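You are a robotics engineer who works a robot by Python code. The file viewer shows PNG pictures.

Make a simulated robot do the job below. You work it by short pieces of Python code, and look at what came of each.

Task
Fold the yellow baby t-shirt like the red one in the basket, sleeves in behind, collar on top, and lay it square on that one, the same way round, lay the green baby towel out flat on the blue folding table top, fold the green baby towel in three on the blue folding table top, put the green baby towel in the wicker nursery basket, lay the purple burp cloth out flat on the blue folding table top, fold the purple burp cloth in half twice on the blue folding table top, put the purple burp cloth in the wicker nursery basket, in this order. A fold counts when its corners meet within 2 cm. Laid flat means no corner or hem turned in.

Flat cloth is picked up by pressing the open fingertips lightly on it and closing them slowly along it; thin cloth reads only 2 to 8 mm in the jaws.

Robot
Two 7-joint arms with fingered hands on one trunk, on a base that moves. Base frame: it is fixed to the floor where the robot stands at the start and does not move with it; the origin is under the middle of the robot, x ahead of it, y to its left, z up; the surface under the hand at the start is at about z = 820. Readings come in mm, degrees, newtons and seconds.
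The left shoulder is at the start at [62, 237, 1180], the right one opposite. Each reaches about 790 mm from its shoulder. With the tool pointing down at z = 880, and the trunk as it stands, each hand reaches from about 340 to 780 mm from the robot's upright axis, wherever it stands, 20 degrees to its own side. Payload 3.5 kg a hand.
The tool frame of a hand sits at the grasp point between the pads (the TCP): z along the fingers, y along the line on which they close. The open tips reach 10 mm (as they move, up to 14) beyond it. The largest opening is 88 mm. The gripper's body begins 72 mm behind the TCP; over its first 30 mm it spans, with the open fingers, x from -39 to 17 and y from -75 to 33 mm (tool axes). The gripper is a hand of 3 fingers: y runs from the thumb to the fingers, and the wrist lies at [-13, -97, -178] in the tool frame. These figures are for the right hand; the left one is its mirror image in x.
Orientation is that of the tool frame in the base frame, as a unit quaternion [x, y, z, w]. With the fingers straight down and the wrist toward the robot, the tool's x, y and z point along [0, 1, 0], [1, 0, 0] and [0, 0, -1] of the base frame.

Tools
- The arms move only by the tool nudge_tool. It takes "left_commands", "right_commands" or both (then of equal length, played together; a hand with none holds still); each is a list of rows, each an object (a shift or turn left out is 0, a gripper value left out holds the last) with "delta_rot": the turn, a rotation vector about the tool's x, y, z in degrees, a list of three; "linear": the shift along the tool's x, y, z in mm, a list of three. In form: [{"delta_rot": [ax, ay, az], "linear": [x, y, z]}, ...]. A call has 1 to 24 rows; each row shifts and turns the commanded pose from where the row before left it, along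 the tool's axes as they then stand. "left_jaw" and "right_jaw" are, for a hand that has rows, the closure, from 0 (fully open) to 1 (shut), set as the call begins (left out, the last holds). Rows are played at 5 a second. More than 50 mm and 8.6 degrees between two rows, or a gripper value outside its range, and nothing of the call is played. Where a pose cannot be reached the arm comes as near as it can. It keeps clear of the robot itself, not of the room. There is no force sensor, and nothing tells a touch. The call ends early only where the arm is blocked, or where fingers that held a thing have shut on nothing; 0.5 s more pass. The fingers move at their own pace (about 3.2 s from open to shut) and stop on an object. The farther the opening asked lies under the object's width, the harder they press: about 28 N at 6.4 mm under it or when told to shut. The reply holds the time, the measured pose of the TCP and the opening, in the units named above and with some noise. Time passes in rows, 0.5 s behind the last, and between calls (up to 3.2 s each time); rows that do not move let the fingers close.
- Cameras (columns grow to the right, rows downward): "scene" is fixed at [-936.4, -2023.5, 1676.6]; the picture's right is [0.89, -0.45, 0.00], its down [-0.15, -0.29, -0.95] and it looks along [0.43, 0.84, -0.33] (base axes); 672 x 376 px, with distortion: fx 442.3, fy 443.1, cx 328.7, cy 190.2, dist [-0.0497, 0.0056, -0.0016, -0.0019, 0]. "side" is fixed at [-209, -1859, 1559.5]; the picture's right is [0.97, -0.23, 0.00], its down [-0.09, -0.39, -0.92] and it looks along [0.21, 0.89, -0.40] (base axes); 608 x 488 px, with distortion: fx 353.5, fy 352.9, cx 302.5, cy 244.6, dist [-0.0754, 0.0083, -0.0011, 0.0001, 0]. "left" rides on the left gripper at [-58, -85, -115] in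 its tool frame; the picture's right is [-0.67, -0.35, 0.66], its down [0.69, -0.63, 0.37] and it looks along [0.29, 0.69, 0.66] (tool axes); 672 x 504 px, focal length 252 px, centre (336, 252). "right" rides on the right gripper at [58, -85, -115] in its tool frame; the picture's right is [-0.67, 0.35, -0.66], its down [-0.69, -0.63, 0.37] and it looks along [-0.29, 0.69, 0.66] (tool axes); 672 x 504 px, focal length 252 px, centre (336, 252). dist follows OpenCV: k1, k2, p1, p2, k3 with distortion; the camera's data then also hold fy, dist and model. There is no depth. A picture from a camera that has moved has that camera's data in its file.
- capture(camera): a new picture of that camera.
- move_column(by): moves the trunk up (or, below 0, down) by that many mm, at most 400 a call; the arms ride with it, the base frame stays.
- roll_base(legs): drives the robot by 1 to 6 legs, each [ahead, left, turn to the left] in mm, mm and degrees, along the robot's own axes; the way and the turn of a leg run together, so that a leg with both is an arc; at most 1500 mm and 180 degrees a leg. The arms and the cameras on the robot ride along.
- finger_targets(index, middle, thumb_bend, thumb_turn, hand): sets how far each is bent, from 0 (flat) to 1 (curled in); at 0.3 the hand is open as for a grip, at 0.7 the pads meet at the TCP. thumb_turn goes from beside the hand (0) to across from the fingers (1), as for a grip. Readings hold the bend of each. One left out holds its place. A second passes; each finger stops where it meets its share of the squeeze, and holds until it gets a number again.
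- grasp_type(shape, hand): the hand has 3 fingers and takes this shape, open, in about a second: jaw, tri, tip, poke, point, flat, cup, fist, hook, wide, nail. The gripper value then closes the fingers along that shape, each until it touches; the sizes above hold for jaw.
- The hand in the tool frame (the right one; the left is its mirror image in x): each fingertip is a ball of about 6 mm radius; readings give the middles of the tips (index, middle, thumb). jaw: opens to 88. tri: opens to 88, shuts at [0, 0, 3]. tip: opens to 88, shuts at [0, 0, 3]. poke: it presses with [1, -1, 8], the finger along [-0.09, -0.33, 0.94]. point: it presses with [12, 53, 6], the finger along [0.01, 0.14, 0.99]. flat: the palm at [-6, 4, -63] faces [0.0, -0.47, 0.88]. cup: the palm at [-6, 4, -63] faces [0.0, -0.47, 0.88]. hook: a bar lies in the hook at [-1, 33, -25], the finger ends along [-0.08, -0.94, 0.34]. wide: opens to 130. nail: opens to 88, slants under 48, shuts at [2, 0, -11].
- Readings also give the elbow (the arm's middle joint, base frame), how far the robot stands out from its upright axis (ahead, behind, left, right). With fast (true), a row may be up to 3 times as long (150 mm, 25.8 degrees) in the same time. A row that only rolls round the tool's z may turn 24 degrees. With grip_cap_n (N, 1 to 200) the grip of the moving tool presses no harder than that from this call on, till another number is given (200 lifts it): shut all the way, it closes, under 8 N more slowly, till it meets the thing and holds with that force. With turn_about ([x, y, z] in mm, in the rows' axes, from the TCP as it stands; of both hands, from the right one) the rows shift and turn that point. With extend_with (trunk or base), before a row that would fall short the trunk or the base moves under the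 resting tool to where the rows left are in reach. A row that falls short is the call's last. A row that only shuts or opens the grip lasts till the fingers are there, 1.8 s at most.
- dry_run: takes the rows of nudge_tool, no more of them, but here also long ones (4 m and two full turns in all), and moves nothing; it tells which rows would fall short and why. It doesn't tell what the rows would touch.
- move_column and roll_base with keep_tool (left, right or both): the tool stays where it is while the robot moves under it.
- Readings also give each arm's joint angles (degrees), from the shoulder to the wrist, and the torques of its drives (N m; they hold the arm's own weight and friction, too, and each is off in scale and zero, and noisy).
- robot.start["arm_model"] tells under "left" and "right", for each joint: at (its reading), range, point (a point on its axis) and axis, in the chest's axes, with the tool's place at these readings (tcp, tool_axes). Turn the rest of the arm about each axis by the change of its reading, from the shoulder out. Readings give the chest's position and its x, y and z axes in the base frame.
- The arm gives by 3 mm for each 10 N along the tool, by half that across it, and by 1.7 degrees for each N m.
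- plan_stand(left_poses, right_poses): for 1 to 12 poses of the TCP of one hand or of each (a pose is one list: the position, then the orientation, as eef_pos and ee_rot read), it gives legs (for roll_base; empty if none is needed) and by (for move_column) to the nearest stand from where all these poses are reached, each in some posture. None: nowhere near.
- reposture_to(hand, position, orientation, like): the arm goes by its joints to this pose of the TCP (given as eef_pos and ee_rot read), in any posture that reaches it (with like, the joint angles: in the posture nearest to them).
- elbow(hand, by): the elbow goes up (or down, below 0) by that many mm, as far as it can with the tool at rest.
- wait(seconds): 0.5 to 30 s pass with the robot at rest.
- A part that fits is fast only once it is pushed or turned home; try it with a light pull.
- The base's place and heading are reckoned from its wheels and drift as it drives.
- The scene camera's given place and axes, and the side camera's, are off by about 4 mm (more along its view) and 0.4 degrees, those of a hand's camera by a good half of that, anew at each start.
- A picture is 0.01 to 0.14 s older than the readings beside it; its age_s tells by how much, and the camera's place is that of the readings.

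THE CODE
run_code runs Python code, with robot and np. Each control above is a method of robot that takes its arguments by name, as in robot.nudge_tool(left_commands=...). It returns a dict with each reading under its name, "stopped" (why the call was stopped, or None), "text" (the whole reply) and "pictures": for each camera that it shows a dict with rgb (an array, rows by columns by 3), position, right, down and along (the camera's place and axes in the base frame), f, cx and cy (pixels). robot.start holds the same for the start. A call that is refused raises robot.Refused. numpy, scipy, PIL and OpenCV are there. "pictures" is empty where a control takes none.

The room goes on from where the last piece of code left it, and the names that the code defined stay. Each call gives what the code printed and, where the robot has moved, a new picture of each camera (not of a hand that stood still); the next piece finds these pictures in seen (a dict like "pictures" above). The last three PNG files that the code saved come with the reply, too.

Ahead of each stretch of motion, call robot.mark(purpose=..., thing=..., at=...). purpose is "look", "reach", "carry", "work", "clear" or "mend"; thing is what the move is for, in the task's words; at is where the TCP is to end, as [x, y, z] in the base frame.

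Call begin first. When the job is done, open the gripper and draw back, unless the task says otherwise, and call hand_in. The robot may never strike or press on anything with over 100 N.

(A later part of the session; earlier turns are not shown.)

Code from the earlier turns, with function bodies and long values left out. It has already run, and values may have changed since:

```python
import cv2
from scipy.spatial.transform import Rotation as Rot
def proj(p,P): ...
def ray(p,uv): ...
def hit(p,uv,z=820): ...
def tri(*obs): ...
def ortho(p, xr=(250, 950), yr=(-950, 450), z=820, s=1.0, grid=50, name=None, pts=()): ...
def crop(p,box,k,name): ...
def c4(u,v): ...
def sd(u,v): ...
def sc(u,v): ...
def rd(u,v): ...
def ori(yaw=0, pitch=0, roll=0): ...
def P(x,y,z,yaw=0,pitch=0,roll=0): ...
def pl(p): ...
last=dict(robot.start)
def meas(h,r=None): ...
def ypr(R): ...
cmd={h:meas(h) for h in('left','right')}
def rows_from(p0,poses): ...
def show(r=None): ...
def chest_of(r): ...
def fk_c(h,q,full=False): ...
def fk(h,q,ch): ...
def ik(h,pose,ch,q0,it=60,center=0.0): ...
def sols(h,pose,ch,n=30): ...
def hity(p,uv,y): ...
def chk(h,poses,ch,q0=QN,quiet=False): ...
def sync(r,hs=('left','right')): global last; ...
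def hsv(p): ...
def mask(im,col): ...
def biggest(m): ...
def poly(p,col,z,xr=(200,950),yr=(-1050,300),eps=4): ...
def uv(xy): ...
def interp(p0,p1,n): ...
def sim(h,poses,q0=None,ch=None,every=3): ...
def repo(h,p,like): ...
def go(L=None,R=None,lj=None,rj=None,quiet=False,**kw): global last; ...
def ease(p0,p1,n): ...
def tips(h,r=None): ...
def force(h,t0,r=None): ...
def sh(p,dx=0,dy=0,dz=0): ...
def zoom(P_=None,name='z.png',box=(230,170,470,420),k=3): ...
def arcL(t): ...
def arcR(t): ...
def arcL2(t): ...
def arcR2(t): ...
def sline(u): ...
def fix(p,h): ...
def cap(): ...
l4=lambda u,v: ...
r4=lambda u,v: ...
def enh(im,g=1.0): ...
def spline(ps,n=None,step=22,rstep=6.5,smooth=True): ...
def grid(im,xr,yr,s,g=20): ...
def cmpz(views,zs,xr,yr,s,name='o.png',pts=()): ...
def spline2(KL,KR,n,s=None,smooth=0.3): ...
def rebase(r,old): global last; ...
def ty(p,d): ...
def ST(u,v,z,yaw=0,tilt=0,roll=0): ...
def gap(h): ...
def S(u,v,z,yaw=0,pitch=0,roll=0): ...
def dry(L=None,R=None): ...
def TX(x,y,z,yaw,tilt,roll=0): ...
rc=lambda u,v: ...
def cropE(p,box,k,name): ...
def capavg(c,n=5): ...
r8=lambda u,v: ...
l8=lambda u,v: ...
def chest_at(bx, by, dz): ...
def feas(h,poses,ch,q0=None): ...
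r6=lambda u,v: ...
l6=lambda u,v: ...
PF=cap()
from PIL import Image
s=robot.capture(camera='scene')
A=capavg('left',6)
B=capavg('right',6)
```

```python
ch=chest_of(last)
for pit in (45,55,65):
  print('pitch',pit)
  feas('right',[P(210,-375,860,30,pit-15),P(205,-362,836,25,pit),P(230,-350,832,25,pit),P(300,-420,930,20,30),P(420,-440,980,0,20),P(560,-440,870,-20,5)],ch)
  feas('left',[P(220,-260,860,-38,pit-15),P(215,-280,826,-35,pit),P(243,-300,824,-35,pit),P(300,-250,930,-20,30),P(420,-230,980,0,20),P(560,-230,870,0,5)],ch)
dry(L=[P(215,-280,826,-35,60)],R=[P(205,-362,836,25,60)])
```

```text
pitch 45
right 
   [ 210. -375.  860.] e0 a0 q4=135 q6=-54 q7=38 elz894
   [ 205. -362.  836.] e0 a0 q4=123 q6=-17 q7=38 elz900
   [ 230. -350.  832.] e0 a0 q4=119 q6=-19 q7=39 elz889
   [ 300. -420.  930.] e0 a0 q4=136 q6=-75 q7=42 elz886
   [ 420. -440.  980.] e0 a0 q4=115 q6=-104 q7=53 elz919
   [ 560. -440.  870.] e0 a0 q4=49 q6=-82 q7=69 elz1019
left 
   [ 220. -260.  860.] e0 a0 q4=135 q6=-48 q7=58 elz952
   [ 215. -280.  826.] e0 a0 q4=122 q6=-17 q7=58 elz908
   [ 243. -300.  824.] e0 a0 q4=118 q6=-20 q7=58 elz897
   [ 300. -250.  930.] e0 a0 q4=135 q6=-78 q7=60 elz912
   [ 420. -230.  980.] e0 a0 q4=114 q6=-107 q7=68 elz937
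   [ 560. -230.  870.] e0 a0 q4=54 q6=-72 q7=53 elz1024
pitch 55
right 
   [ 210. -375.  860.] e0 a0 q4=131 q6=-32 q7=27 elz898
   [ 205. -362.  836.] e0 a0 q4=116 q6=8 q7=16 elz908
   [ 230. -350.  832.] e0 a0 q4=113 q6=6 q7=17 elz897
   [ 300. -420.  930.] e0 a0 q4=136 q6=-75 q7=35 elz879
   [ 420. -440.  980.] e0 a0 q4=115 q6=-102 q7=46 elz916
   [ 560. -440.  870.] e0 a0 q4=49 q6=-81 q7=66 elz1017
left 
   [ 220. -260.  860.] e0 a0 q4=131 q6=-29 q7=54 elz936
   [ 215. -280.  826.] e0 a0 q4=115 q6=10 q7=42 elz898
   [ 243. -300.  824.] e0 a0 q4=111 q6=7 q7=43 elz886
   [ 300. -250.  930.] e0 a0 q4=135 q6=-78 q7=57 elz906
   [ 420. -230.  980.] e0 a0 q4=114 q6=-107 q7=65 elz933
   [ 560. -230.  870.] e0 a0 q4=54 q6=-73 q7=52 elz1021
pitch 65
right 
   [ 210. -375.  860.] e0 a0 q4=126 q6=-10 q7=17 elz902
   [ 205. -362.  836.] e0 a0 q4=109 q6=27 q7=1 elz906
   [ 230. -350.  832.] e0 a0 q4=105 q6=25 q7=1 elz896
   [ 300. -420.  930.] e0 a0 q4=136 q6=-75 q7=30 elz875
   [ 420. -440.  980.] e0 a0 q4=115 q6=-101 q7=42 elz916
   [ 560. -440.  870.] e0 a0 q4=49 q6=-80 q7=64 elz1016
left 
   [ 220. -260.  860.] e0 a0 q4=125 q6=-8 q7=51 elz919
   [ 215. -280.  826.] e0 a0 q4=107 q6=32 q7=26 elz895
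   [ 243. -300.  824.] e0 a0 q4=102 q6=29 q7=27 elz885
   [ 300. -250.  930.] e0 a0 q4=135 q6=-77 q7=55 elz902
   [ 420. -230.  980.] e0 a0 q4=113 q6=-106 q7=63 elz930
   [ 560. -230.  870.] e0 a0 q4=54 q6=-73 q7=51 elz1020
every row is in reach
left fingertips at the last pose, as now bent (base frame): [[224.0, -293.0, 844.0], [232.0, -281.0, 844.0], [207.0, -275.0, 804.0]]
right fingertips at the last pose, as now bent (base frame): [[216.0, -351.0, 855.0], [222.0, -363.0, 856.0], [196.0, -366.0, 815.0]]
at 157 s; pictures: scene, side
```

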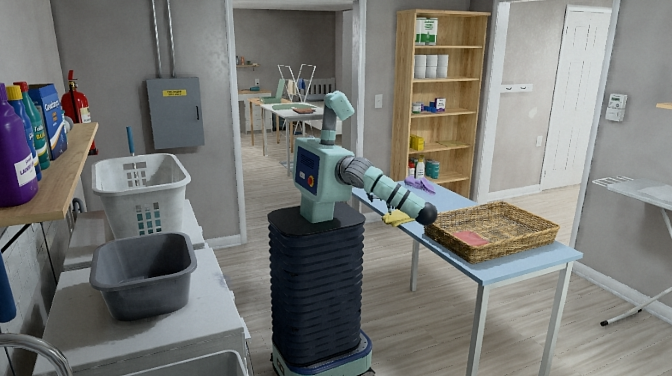

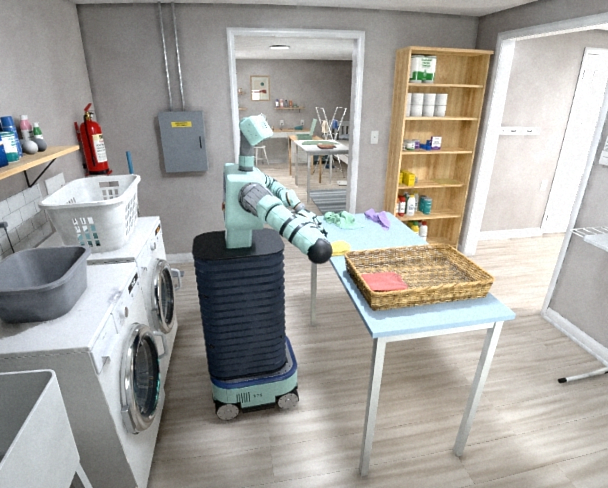

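```python
robot.mark(purpose='mend',thing='yellow baby t-shirt (hem corners)',at=[200,-320,835])
r=robot.roll_base(legs=[[-60,0,0]]); rebase(r,last); show()
L,R=spline2([cmd['left'],P(185,-255,860,-36,38),P(205,-275,834,-35,58)],[cmd['right'],P(178,-380,862,32,38),P(195,-366,838,28,58)],8)
go(L,R,lj=0.58,rj=0.58)
A=capavg('left',6); B=capavg('right',6)
Image.fromarray(A['rgb']).resize((1344,1008),Image.LANCZOS).save('l.png')
Image.fromarray(B['rgb']).resize((1344,1008),Image.LANCZOS).save('r.png')
```

```text
t 159.1 stopped None base [-187.1, -333.7, 0.1] chest [-184.1, -331.8, 1177.4]
  left [ 173.3 -236.1  905.6] [-38.   15.1   0. ] err [-1.1 -1.   1. ] w 35.0 q [ 40.  62. -61. 143.  34. -69.  76.] elb [16.0, 142.0, 1057.0]
  right [ 161.4 -395.   906. ] [35.8 14.9  0. ] err [0.3 0.3 0.8] w 34.5 q [ 46.  55. -68. 144.  33. -81.  88.] elb [49.0, -774.0, 1044.0]
t 161.1 stopped None base [-186.8, -333.6, 0.2] chest [-182.7, -331.5, 1177.4]
  left [ 205.3 -275.7  834.2] [-35.1  58.1   0.5] err [ 0.3 -0.7  0.2] w 37.0 q [   3.   34.  -46.  110. -102.  -23.  134.] elb [-141.0, 59.0, 912.0]
  right [ 196.4 -365.7  838.4] [27.7 58.1  0.3] err [1.4 0.3 0.4] w 37.0 q [ 19.  39. -71. 113. -67. -58. 125.] elb [-58.0, -736.0, 933.0]
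at 161 s; pictures: scene, right, left, side, l.png, r.png
```

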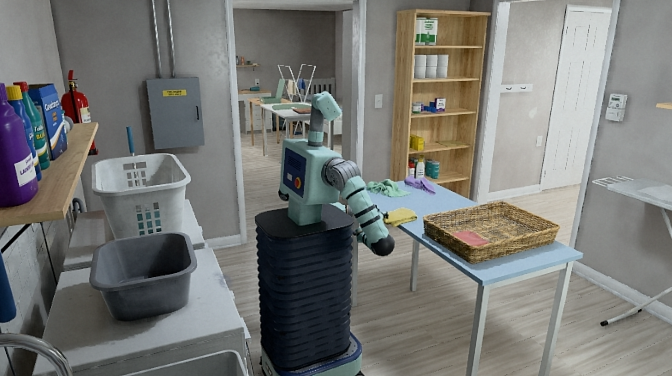

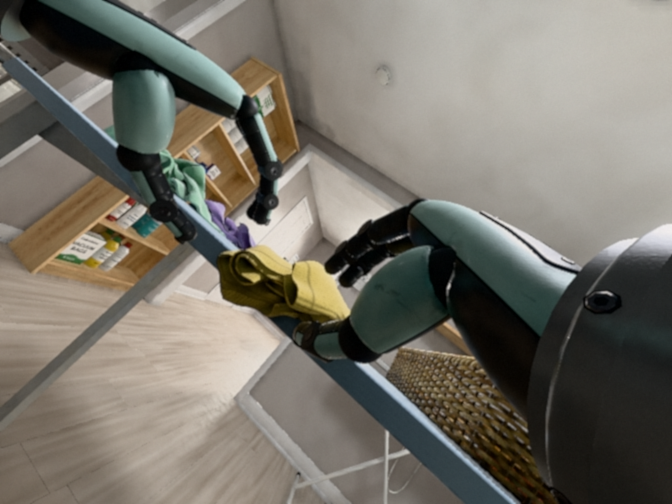

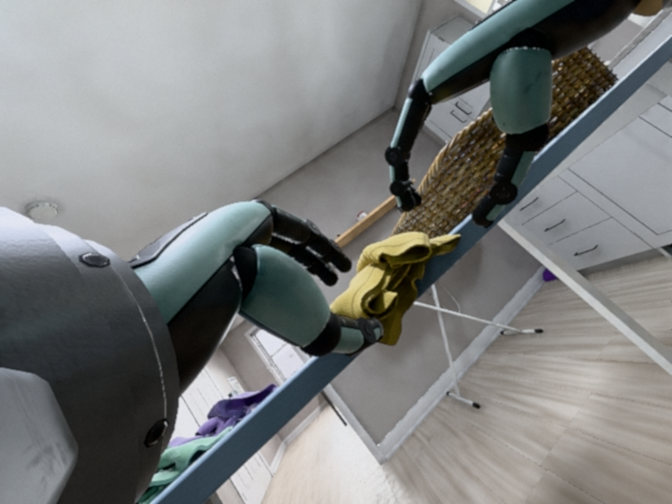

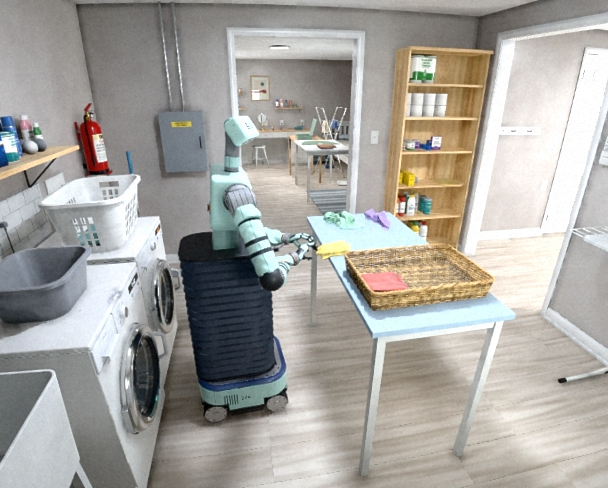

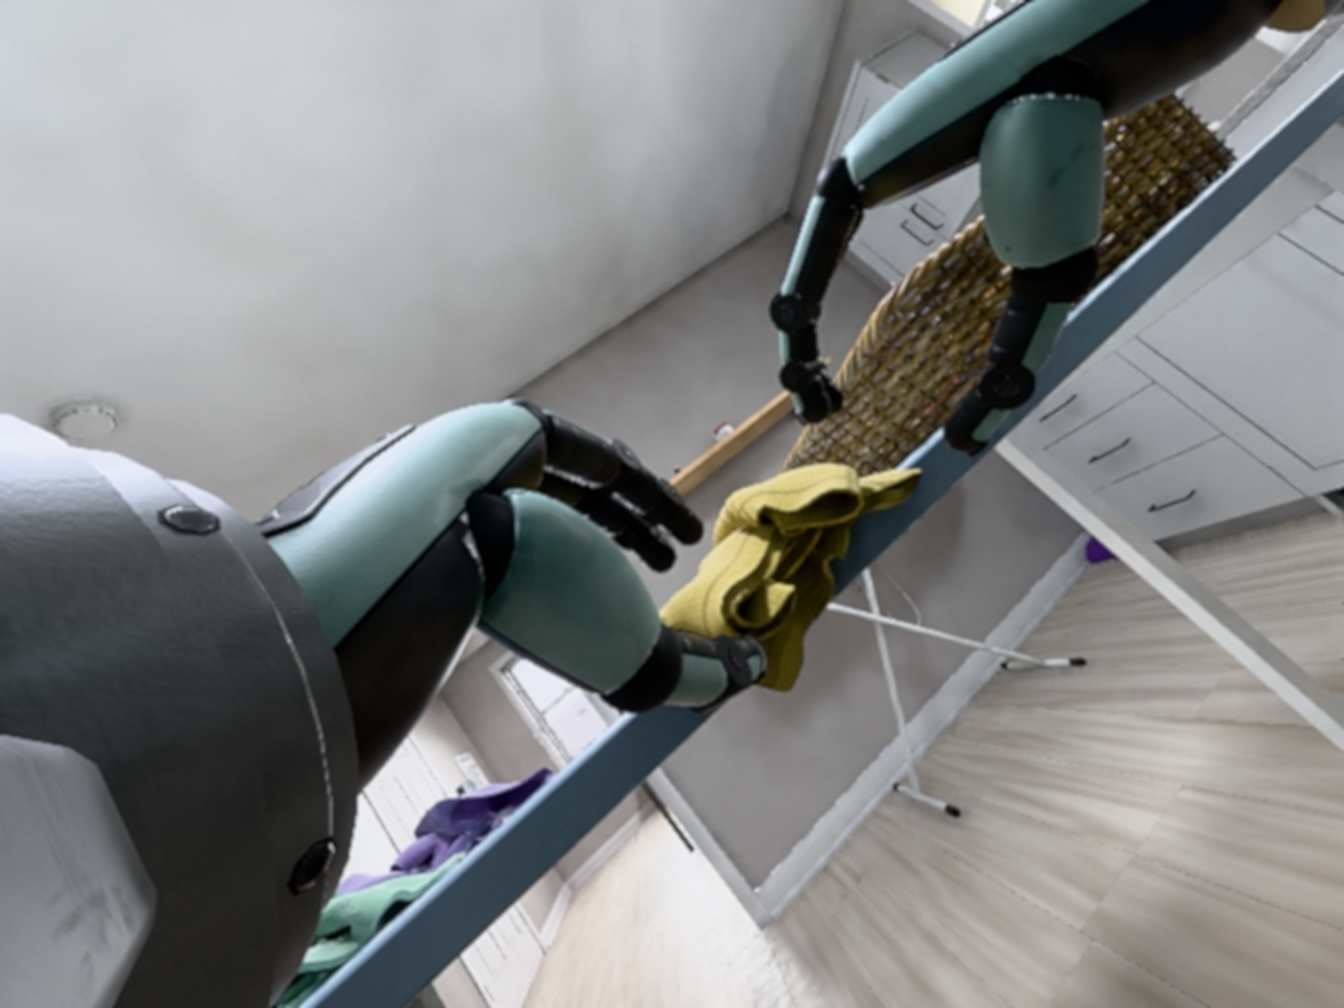

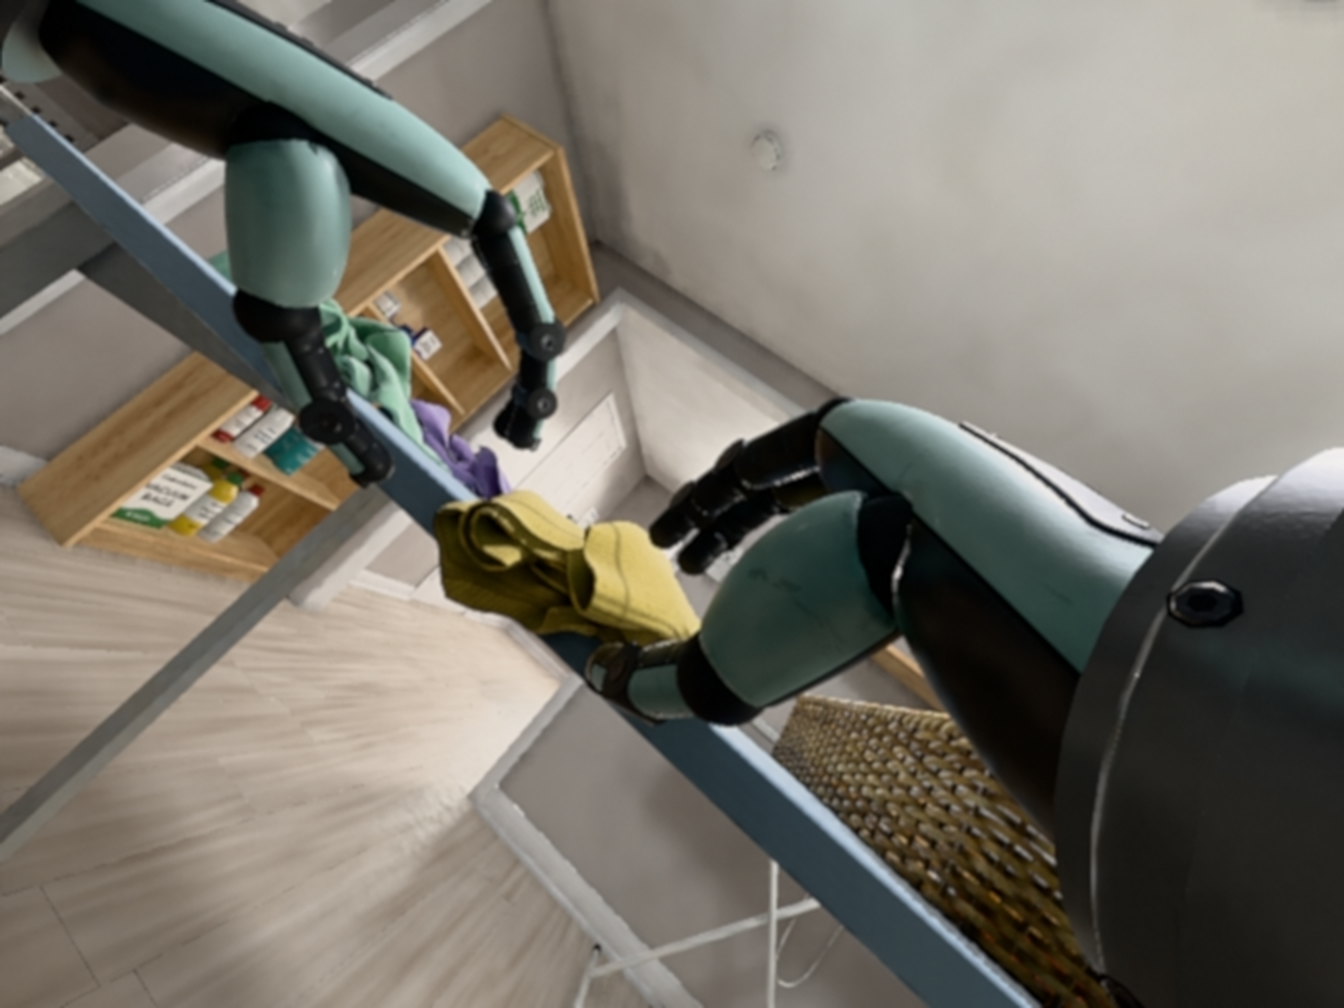

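```python
def front(p,x,yr,zr,s,pts=()):
    ys=np.arange(yr[1],yr[0],-1/s); zs=np.arange(zr[1],zr[0],-1/s)
    Z,Y=np.meshgrid(zs,ys,indexing='ij')
    uv=proj(p,np.stack([np.full_like(Y,x),Y,Z],-1)); uv=np.nan_to_num(uv,nan=-10).astype(np.float32)
    im=cv2.remap(np.ascontiguousarray(p['rgb']),uv[...,0],uv[...,1],cv2.INTER_CUBIC)
    im=im.astype(np.float32); b=cv2.GaussianBlur(im,(0,0),s*1.2); im=np.clip(im+1.5*(im-b),0,255)
    im=(255*(im/255)**0.7).astype(np.uint8)
    for y in range(int(np.ceil(yr[0]/10))*10,yr[1],10):
        c=int((yr[1]-y)*s); cv2.line(im,(c,0),(c,14),(255,0,0),1)
        if y%20==0: cv2.putText(im,str(y),(c-18,28),0,0.45,(255,0,0),1)
    for z in range(int(np.ceil(zr[0]/10))*10,zr[1],10):
        r=int((zr[1]-z)*s); cv2.line(im,(0,r),(14,r),(255,0,0),1); cv2.putText(im,str(z),(16,r+4),0,0.45,(255,0,0),1)
    for q in pts: cv2.circle(im,(int((yr[1]-q[1])*s),int((zr[1]-q[2])*s)),4,(255,0,255),-1)
    return im
A=capavg('left',10); B=capavg('right',10)
Image.fromarray(np.vstack([front(A,237,(-410,-245),(790,870),8),front(B,237,(-410,-245),(790,870),8)])).save('f.png')
print(A['position'],B['position'])
```

```text
[  55.6 -240.   822.7] [  43.  -380.8  826.2]
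at 161 s; pictures: f.png
```

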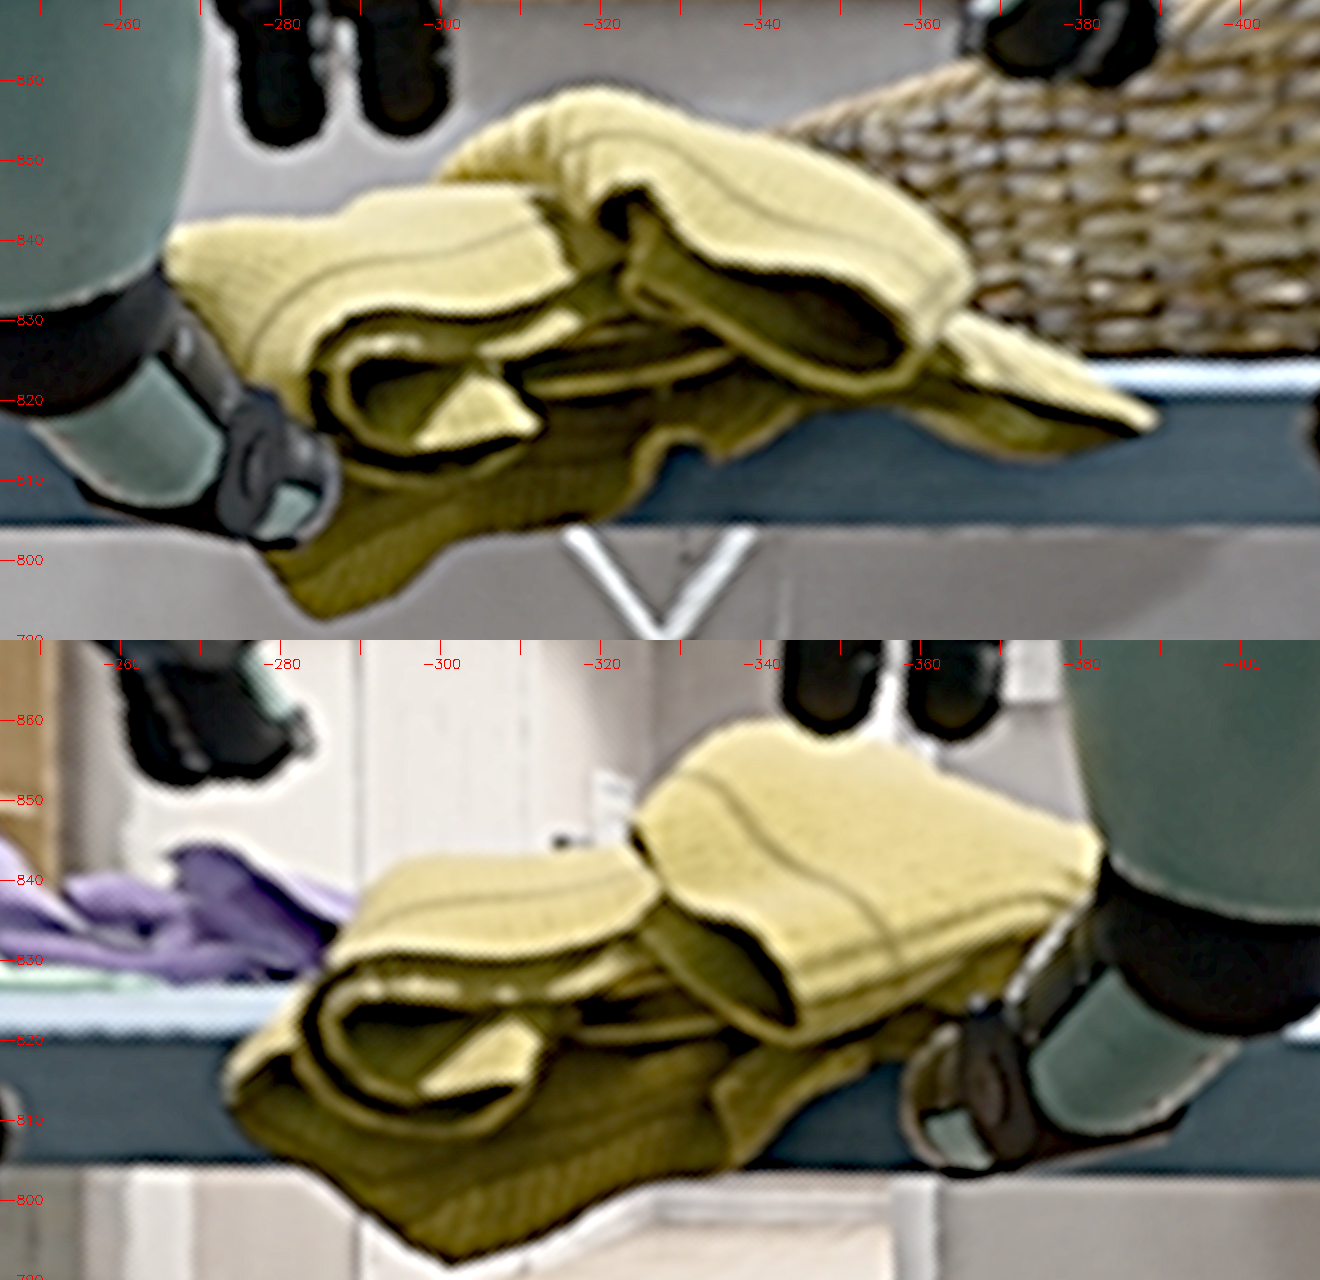

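```python
def TH(x,y,z,R,d=24.5,zz=2.0):
    return (np.array([x,y,z],float)-R.apply([0,-d,zz]),R)
print(tips('left').round(1), last['left_fingertips'])
RL=ori(-22,66,0)
robot.mark(purpose='mend',thing='yellow baby t-shirt (left hem fold)',at=[255,-303,835])
L=spline([cmd['left'],TH(214,-288,817,ori(-27,63,0)),TH(226,-295,819,RL)],4)
go(L,None)
print(tips('left').round(1))
A=capavg('left',8); B=capavg('right',8)
Image.fromarray(np.vstack([front(A,237,(-410,-245),(790,870),8,pts=[tips('left')[2]]),front(B,237,(-410,-245),(790,870),8)])).save('f.png')
```

```text
[[ 214.8 -289.3  853.4]
 [ 222.7 -277.   852.8]
 [ 195.9 -269.1  812.4]] [[-5.7, 24.5, 3.0], [8.9, 23.7, 3.0], [0.0, -24.6, 1.8]]
t 162.5 stopped None base [-186.8, -333.6, 0.1] chest [-183.4, -332.1, 1177.4]
  left [ 233.6 -299.1  842.7] [-22.6  66.    0.7] err [ 0.1 -1.1  0.5] w 37.0 q [   3.   21.  -46.  102. -105.  -37.  133.] elb [-142.0, -6.0, 884.0]
  right [ 196.1 -366.1  838.8] [27.7 58.1  0.3] err [ 1.1 -0.1  0.8] w 37.0 q [ 19.  39. -71. 113. -67. -58. 125.] elb [-58.0, -736.0, 933.0]
[[ 243.2 -309.2  863.8]
 [ 248.4 -295.6  863.2]
 [ 225.9 -295.9  819.5]]
at 163 s; pictures: scene, left, side, f.png
```

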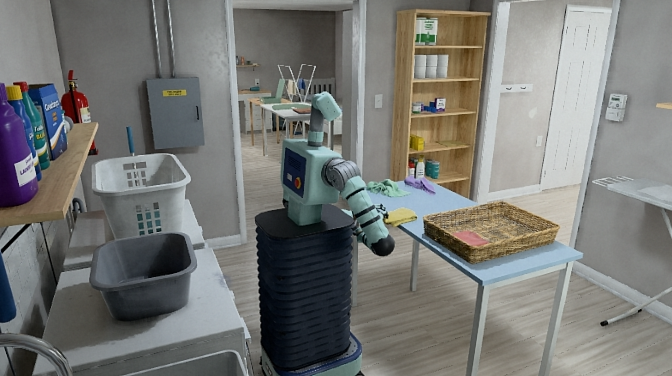

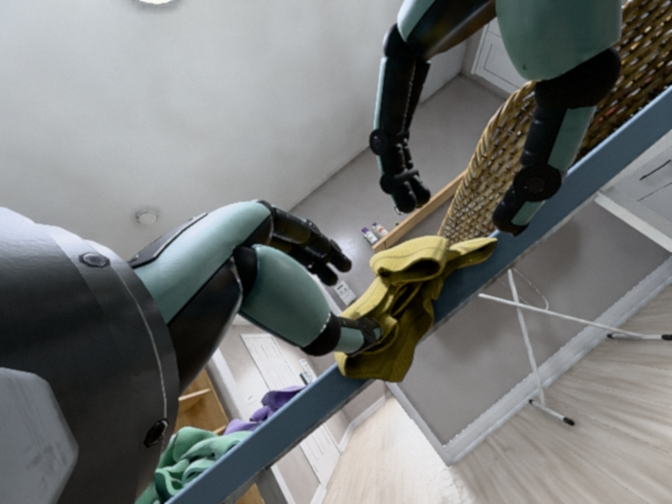

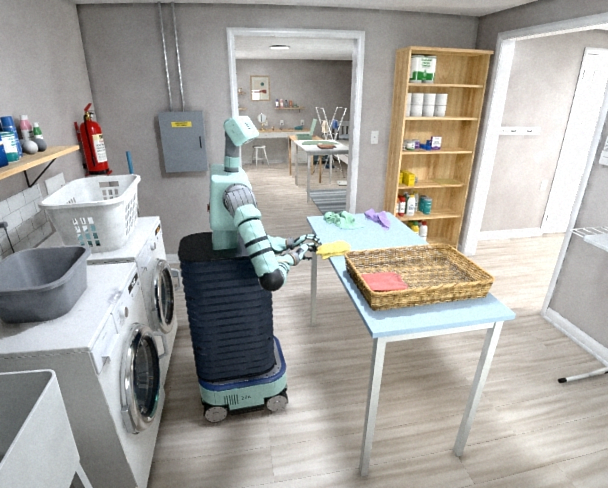

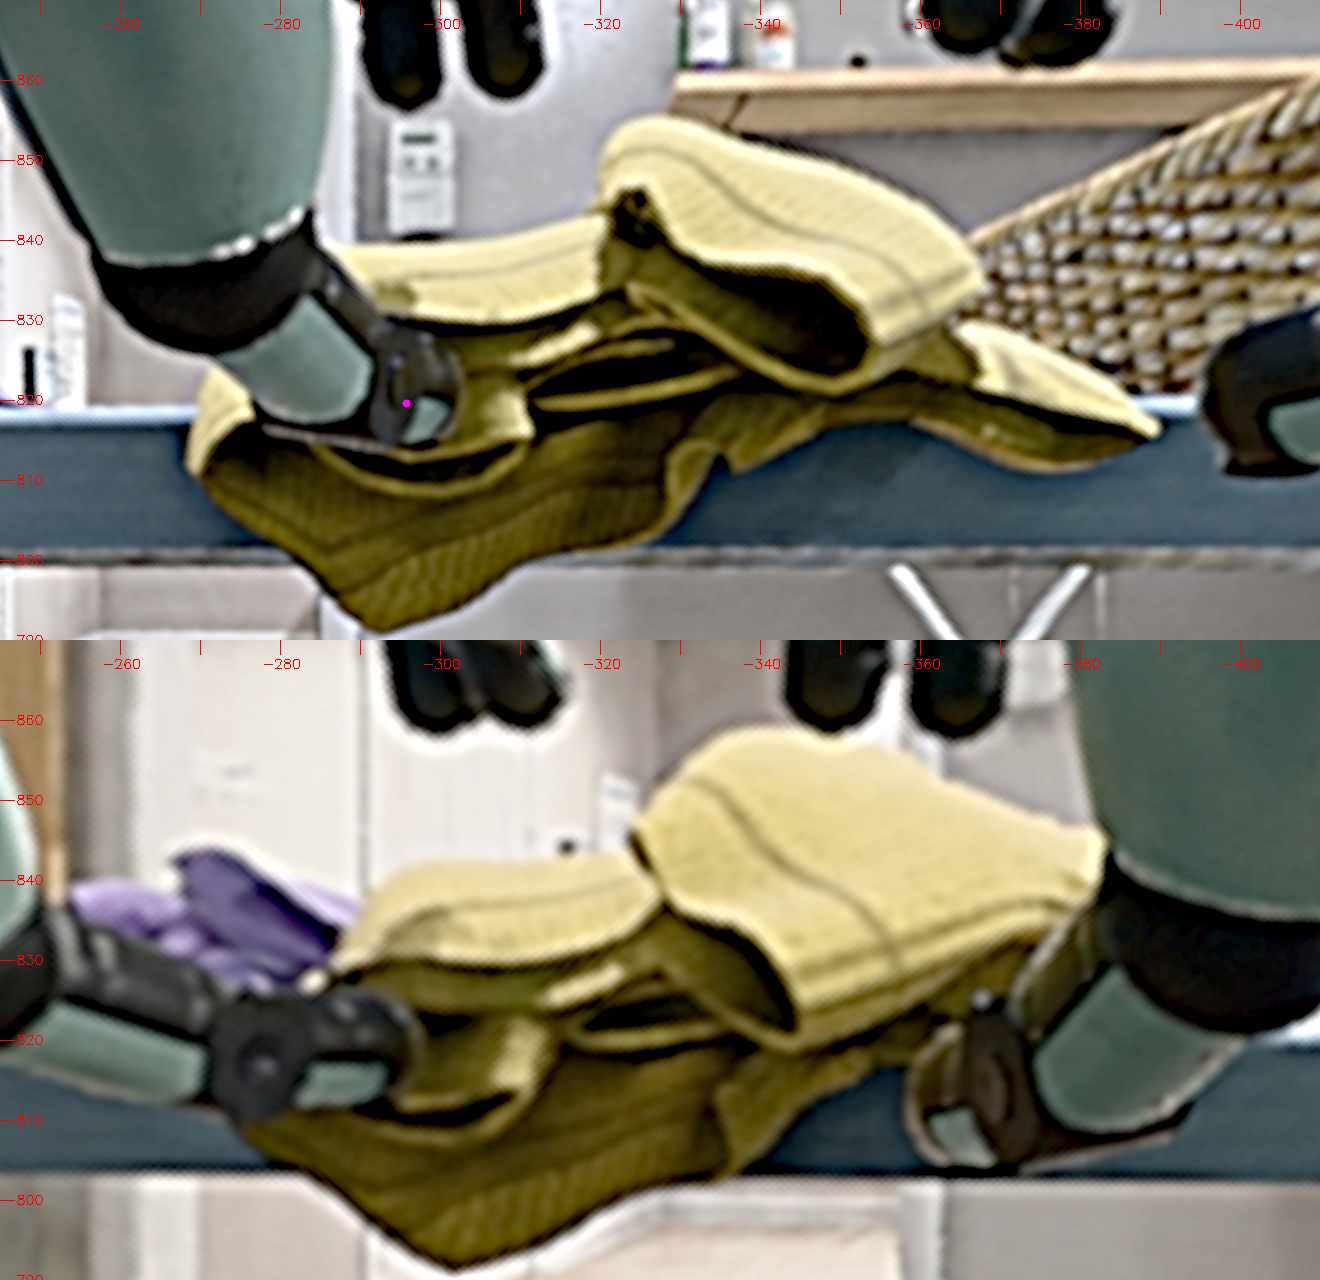

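```python
L=[TH(230,-295,817,RL),TH(235,-295.5,816.8,RL),TH(240,-296,817.5,RL),TH(245,-298,820,RL),TH(249,-301,824,RL)]
go(L,None)
print(tips('left').round(1))
A=capavg('left',8); B=capavg('right',8)
Image.fromarray(np.vstack([front(A,237,(-410,-245),(790,870),8,pts=[tips('left')[2]]),front(B,237,(-410,-245),(790,870),8)])).save('f.png')
```

```text
t 164.1 stopped None base [-186.8, -333.6, 0.1] chest [-183.3, -332.2, 1177.4]
  left [ 256.9 -305.   848.1] [-22.6  66.    0.7] err [ 0.4 -1.   0.9] w 37.0 q [   6.   19.  -45.  100. -103.  -35.  132.] elb [-124.0, -15.0, 882.0]
  right [ 196.1 -366.2  838.8] [27.8 58.1  0.1] err [ 1.1 -0.2  0.8] w 37.0 q [ 19.  39. -71. 113. -67. -58. 125.] elb [-58.0, -736.0, 933.0]
[[ 266.5 -315.1  869.2]
 [ 271.7 -301.5  868.6]
 [ 249.2 -301.8  824.9]]
at 164 s; pictures: scene, left, side, f.png
```

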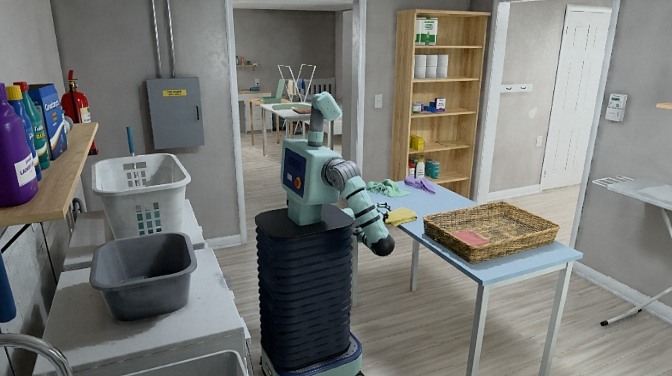

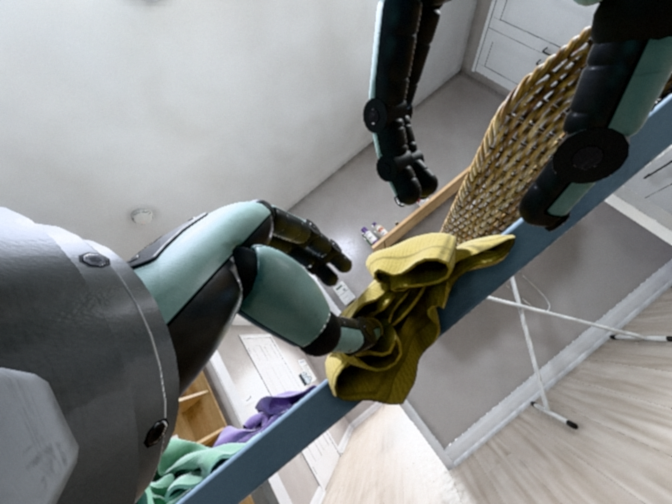

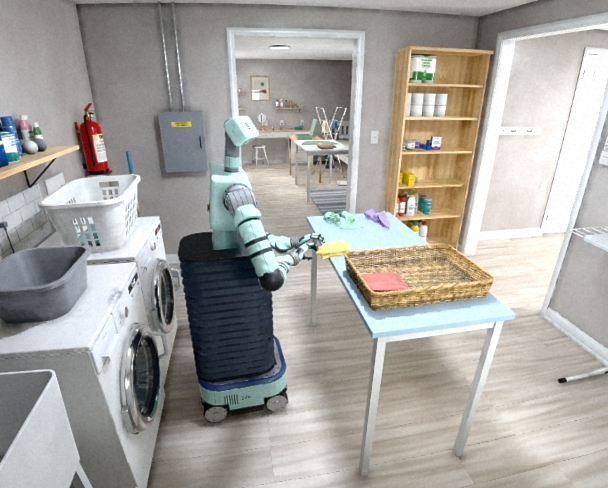

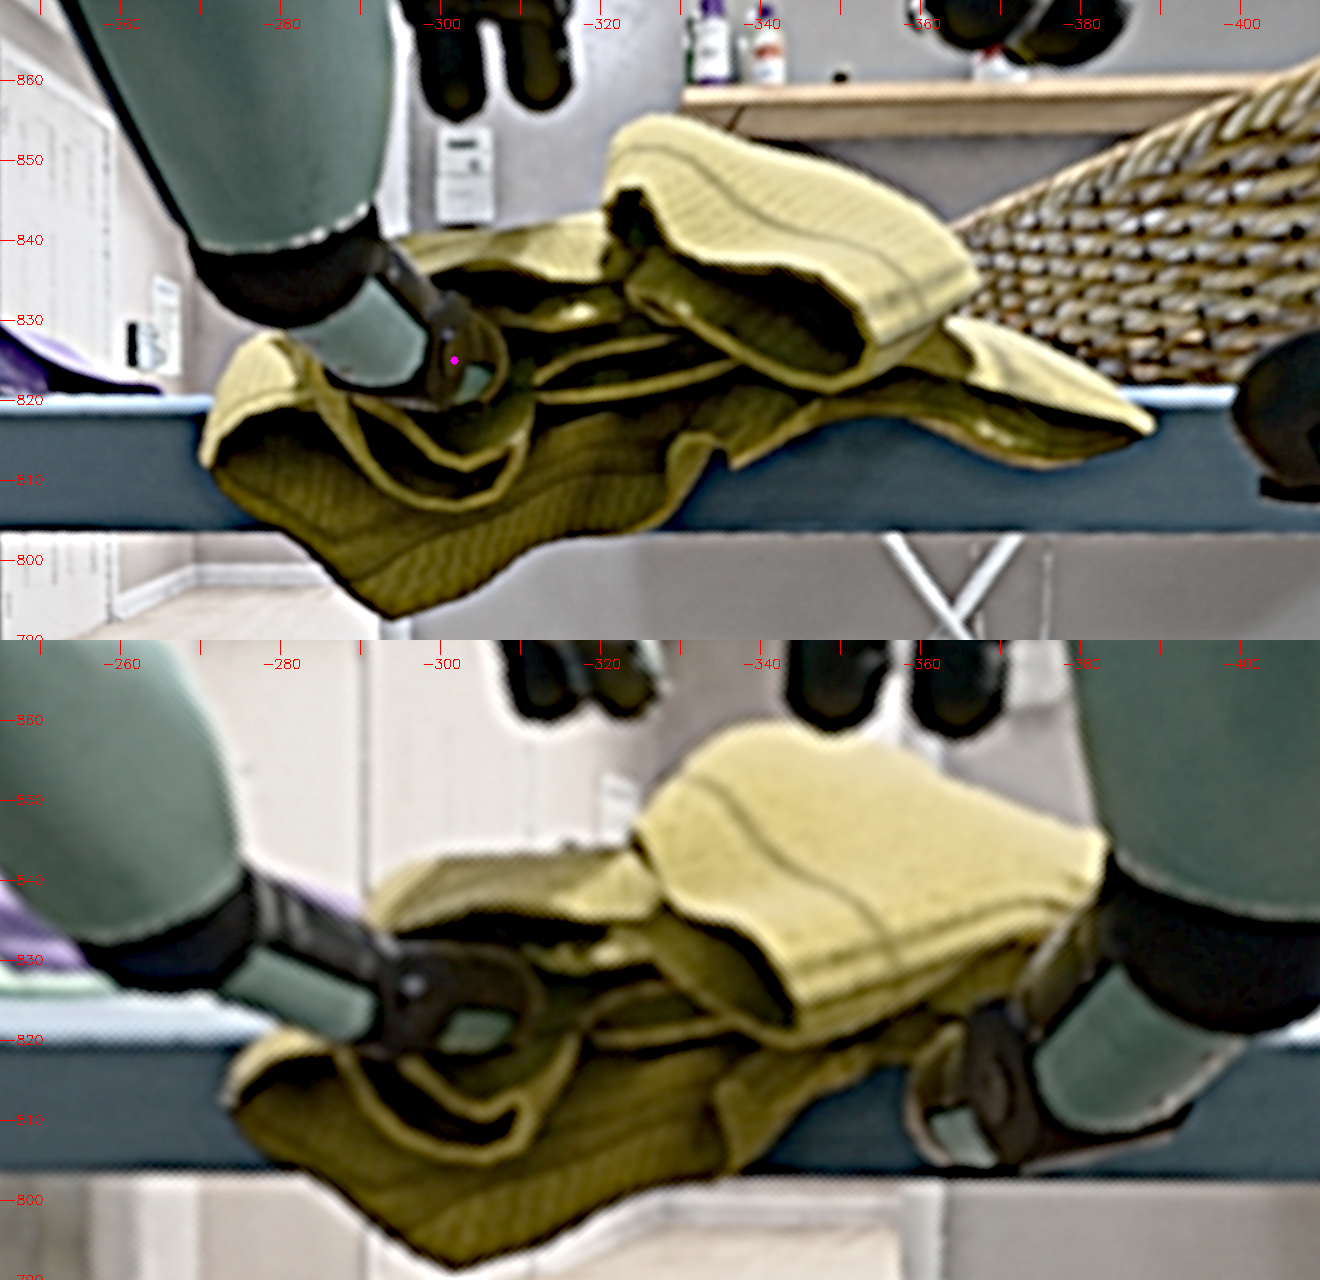

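```python
p1=TH(252,-305,829,RL,d=6.5,zz=3)
L=interp(cmd['left'],p1,7)+[p1]
go(L,None,lj=1.0)
print(gap('left'),tips('left').round(1))
A=capavg('left',8); B=capavg('right',8)
Image.fromarray(np.vstack([front(A,240,(-410,-245),(790,870),8),front(B,240,(-410,-245),(790,870),8)])).save('f.png')
```

```text
t 166.2 stopped None base [-186.8, -333.6, 0.1] chest [-183.2, -332.3, 1177.4]
  left [ 251.5 -306.3  837. ] [-22.6  66.    0.7] err [-0.4 -1.3  0.8] w 0.0 q [   6.   19.  -46.   98. -104.  -37.  134.] elb [-125.0, -14.0, 882.1]
  right [ 196.2 -366.3  838.7] [27.8 58.1  0.1] err [ 1.2 -0.3  0.7] w 37.0 q [ 19.  39. -71. 113. -67. -58. 125.] elb [-58.0, -736.0, 933.0]
11.1 [[ 252.4 -313.3  837.6]
 [ 257.9 -299.7  837.2]
 [ 251.1 -306.3  827. ]]
at 166 s; pictures: scene, left, side, f.png
```

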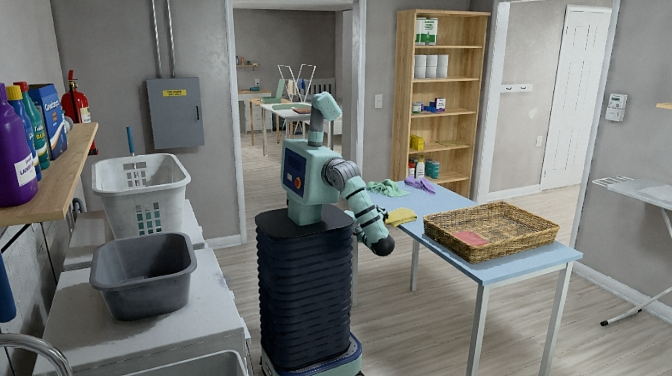

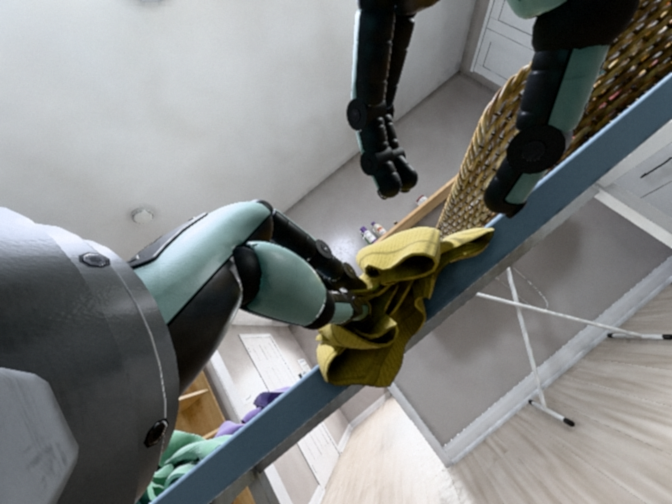

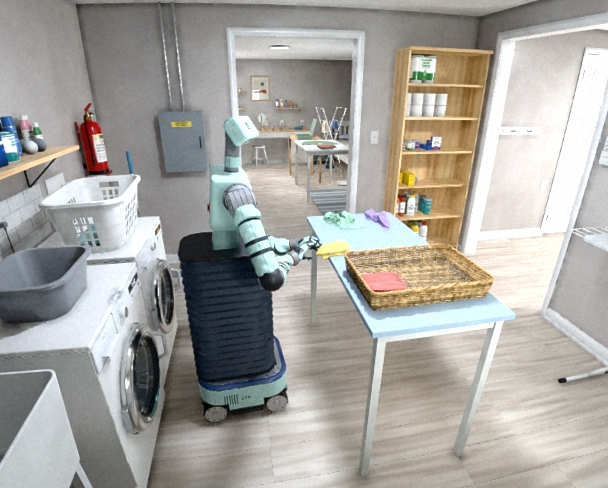

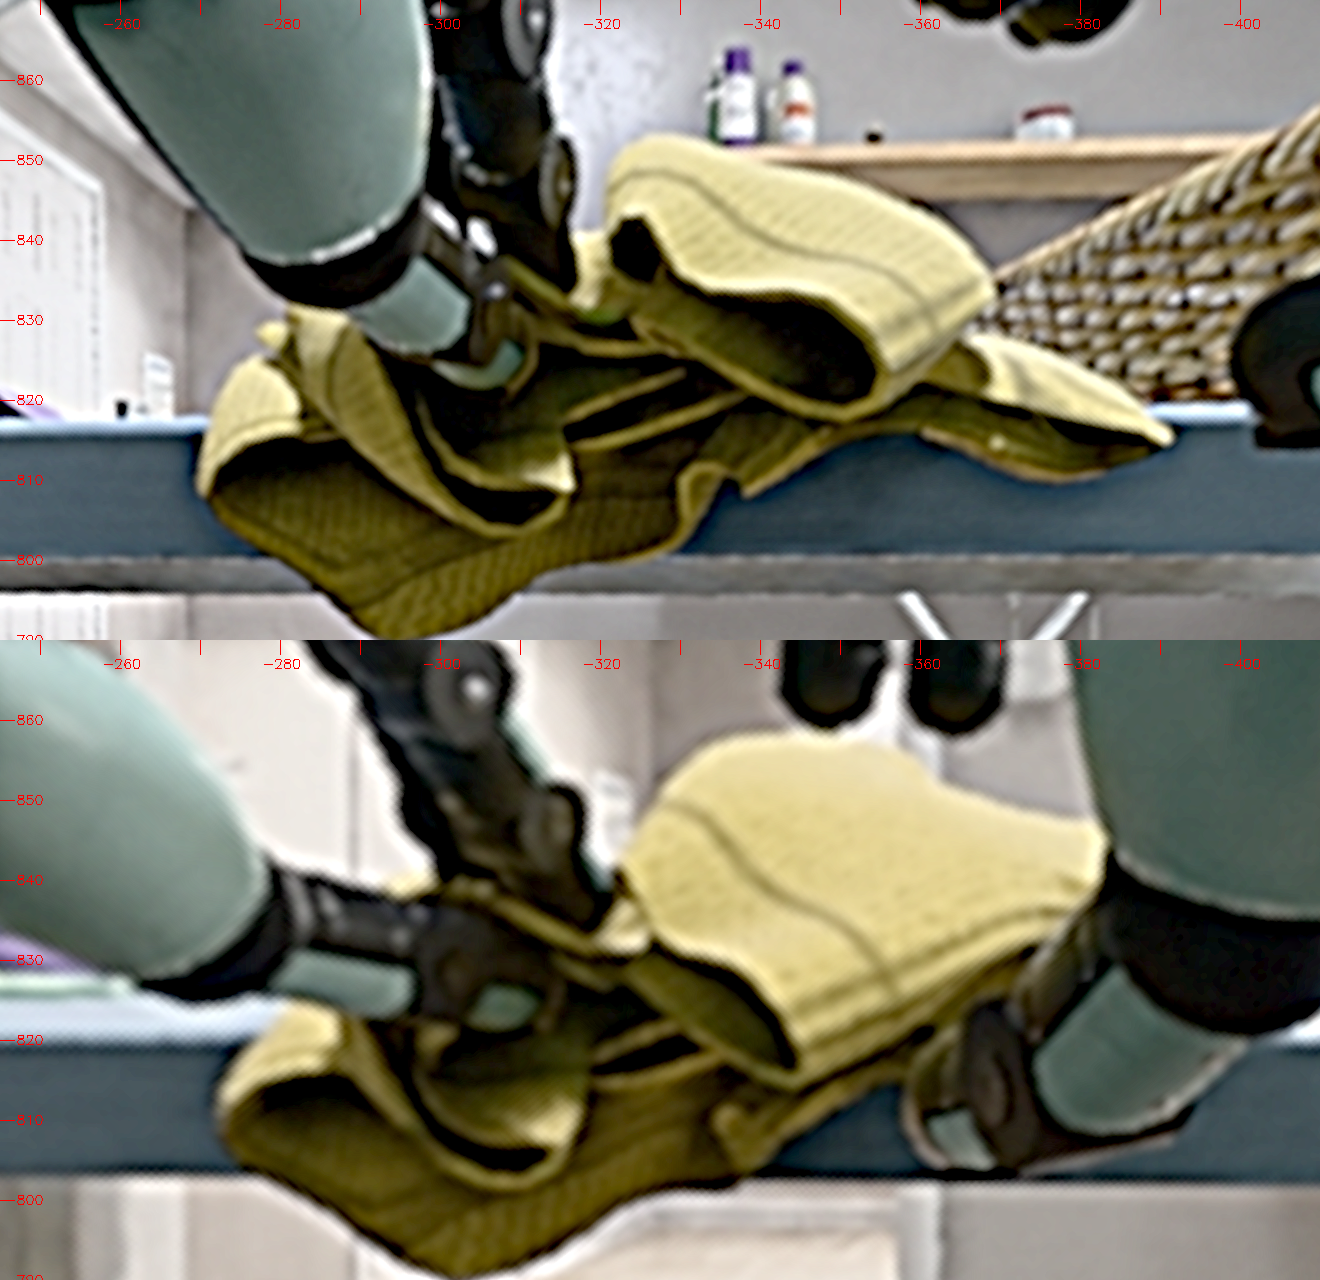

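```python
def WR(R,axis,deg):
    a=np.array(axis,float); a/=np.linalg.norm(a); return Rot.from_rotvec(a*np.radians(deg))*R
axL=[np.cos(np.radians(-15)),np.sin(np.radians(-15)),0]
def GP(x,y,z,R):  # pose from the pinch point (3 mm along z)
    return (np.array([x,y,z],float)-R.apply([0,0,3]),R)
KL=[cmd['left'],GP(253,-288,843,WR(RL,axL,-25)),GP(252,-266,842,WR(RL,axL,-62))]
KR=[cmd['right'],P(200,-362,836,20,61),P(205,-356,833,12,64)]
L,R=spline2(KL,KR,10)
sim('left',L,every=5)
robot.mark(purpose='mend',thing='yellow baby t-shirt (left hem fold)',at=[250,-266,842])
go(L,R)
print(gap('left'),tips('right').round(1))
A=capavg('left',8); B=capavg('right',8)
Image.fromarray(np.vstack([front(A,237,(-410,-245),(790,870),8),front(B,237,(-410,-245),(790,870),8)])).save('f.png')
```

```text
left [ 250.4 -282.5  844. ] [ 31.7  54.  -60.3] q [   5.   19.  -46.   96. -101.  -46.  168.] e 0 a 0 elb [-131.  -10.  883.]
   left [ 250.2 -278.   843.9] [ 37.4  48.6 -67.7] q [ 10.  26. -53.  97. -85. -57. 170.] e 15 a 3 elb [-107.   17.  893.]
   left [ 250.  -273.8  843.7] [ 41.5  43.  -73.4] q [  5.  24. -48.  98. -85. -52. 170.] e 32 a 8 elb [-131.   12.  889.]
   left [ 249.8 -270.   843.4] [ 44.4  37.5 -77.9] q [  1.  22. -43.  99. -85. -47. 170.] e 47 a 12 elb [-155.    3.  886.]
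   left [ 249.7 -266.7  842.9] [ 46.4  32.5 -81.3] q [ -3.  19. -39.  99. -85. -42. 170.] e 58 a 15 elb [-175.   -9.  884.]
   left [ 249.7 -264.1  842.3] [ 47.7  28.2 -84. ] q [ -6.  16. -36. 100. -85. -38. 170.] e 65 a 17 elb [-191.  -22.  883.]
t 168.7 stopped None base [-186.8, -333.6, 0.1] chest [-183.4, -332.0, 1177.3]
  left [ 250.7 -279.5  844.6] [ 37.1  49.1 -66.8] err [  1.  -15.4   2.3] w 0.0 q [  9.  24. -52.  97. -90. -56. 172.] elb [-110.0, 6.0, 890.0]
  right [ 203.8 -358.8  834.9] [15.6 62.5 -0.1] err [-1.2 -2.8  1.9] w 37.0 q [ 14.  28. -68. 106. -70. -69. 125.] elb [-83.0, -688.0, 900.0]
6.5 [[ 215.5 -350.4  854.4]
 [ 219.6 -363.1  855.3]
 [ 194.  -361.1  811.6]]
at 169 s; pictures: scene, right, left, side, f.png
```

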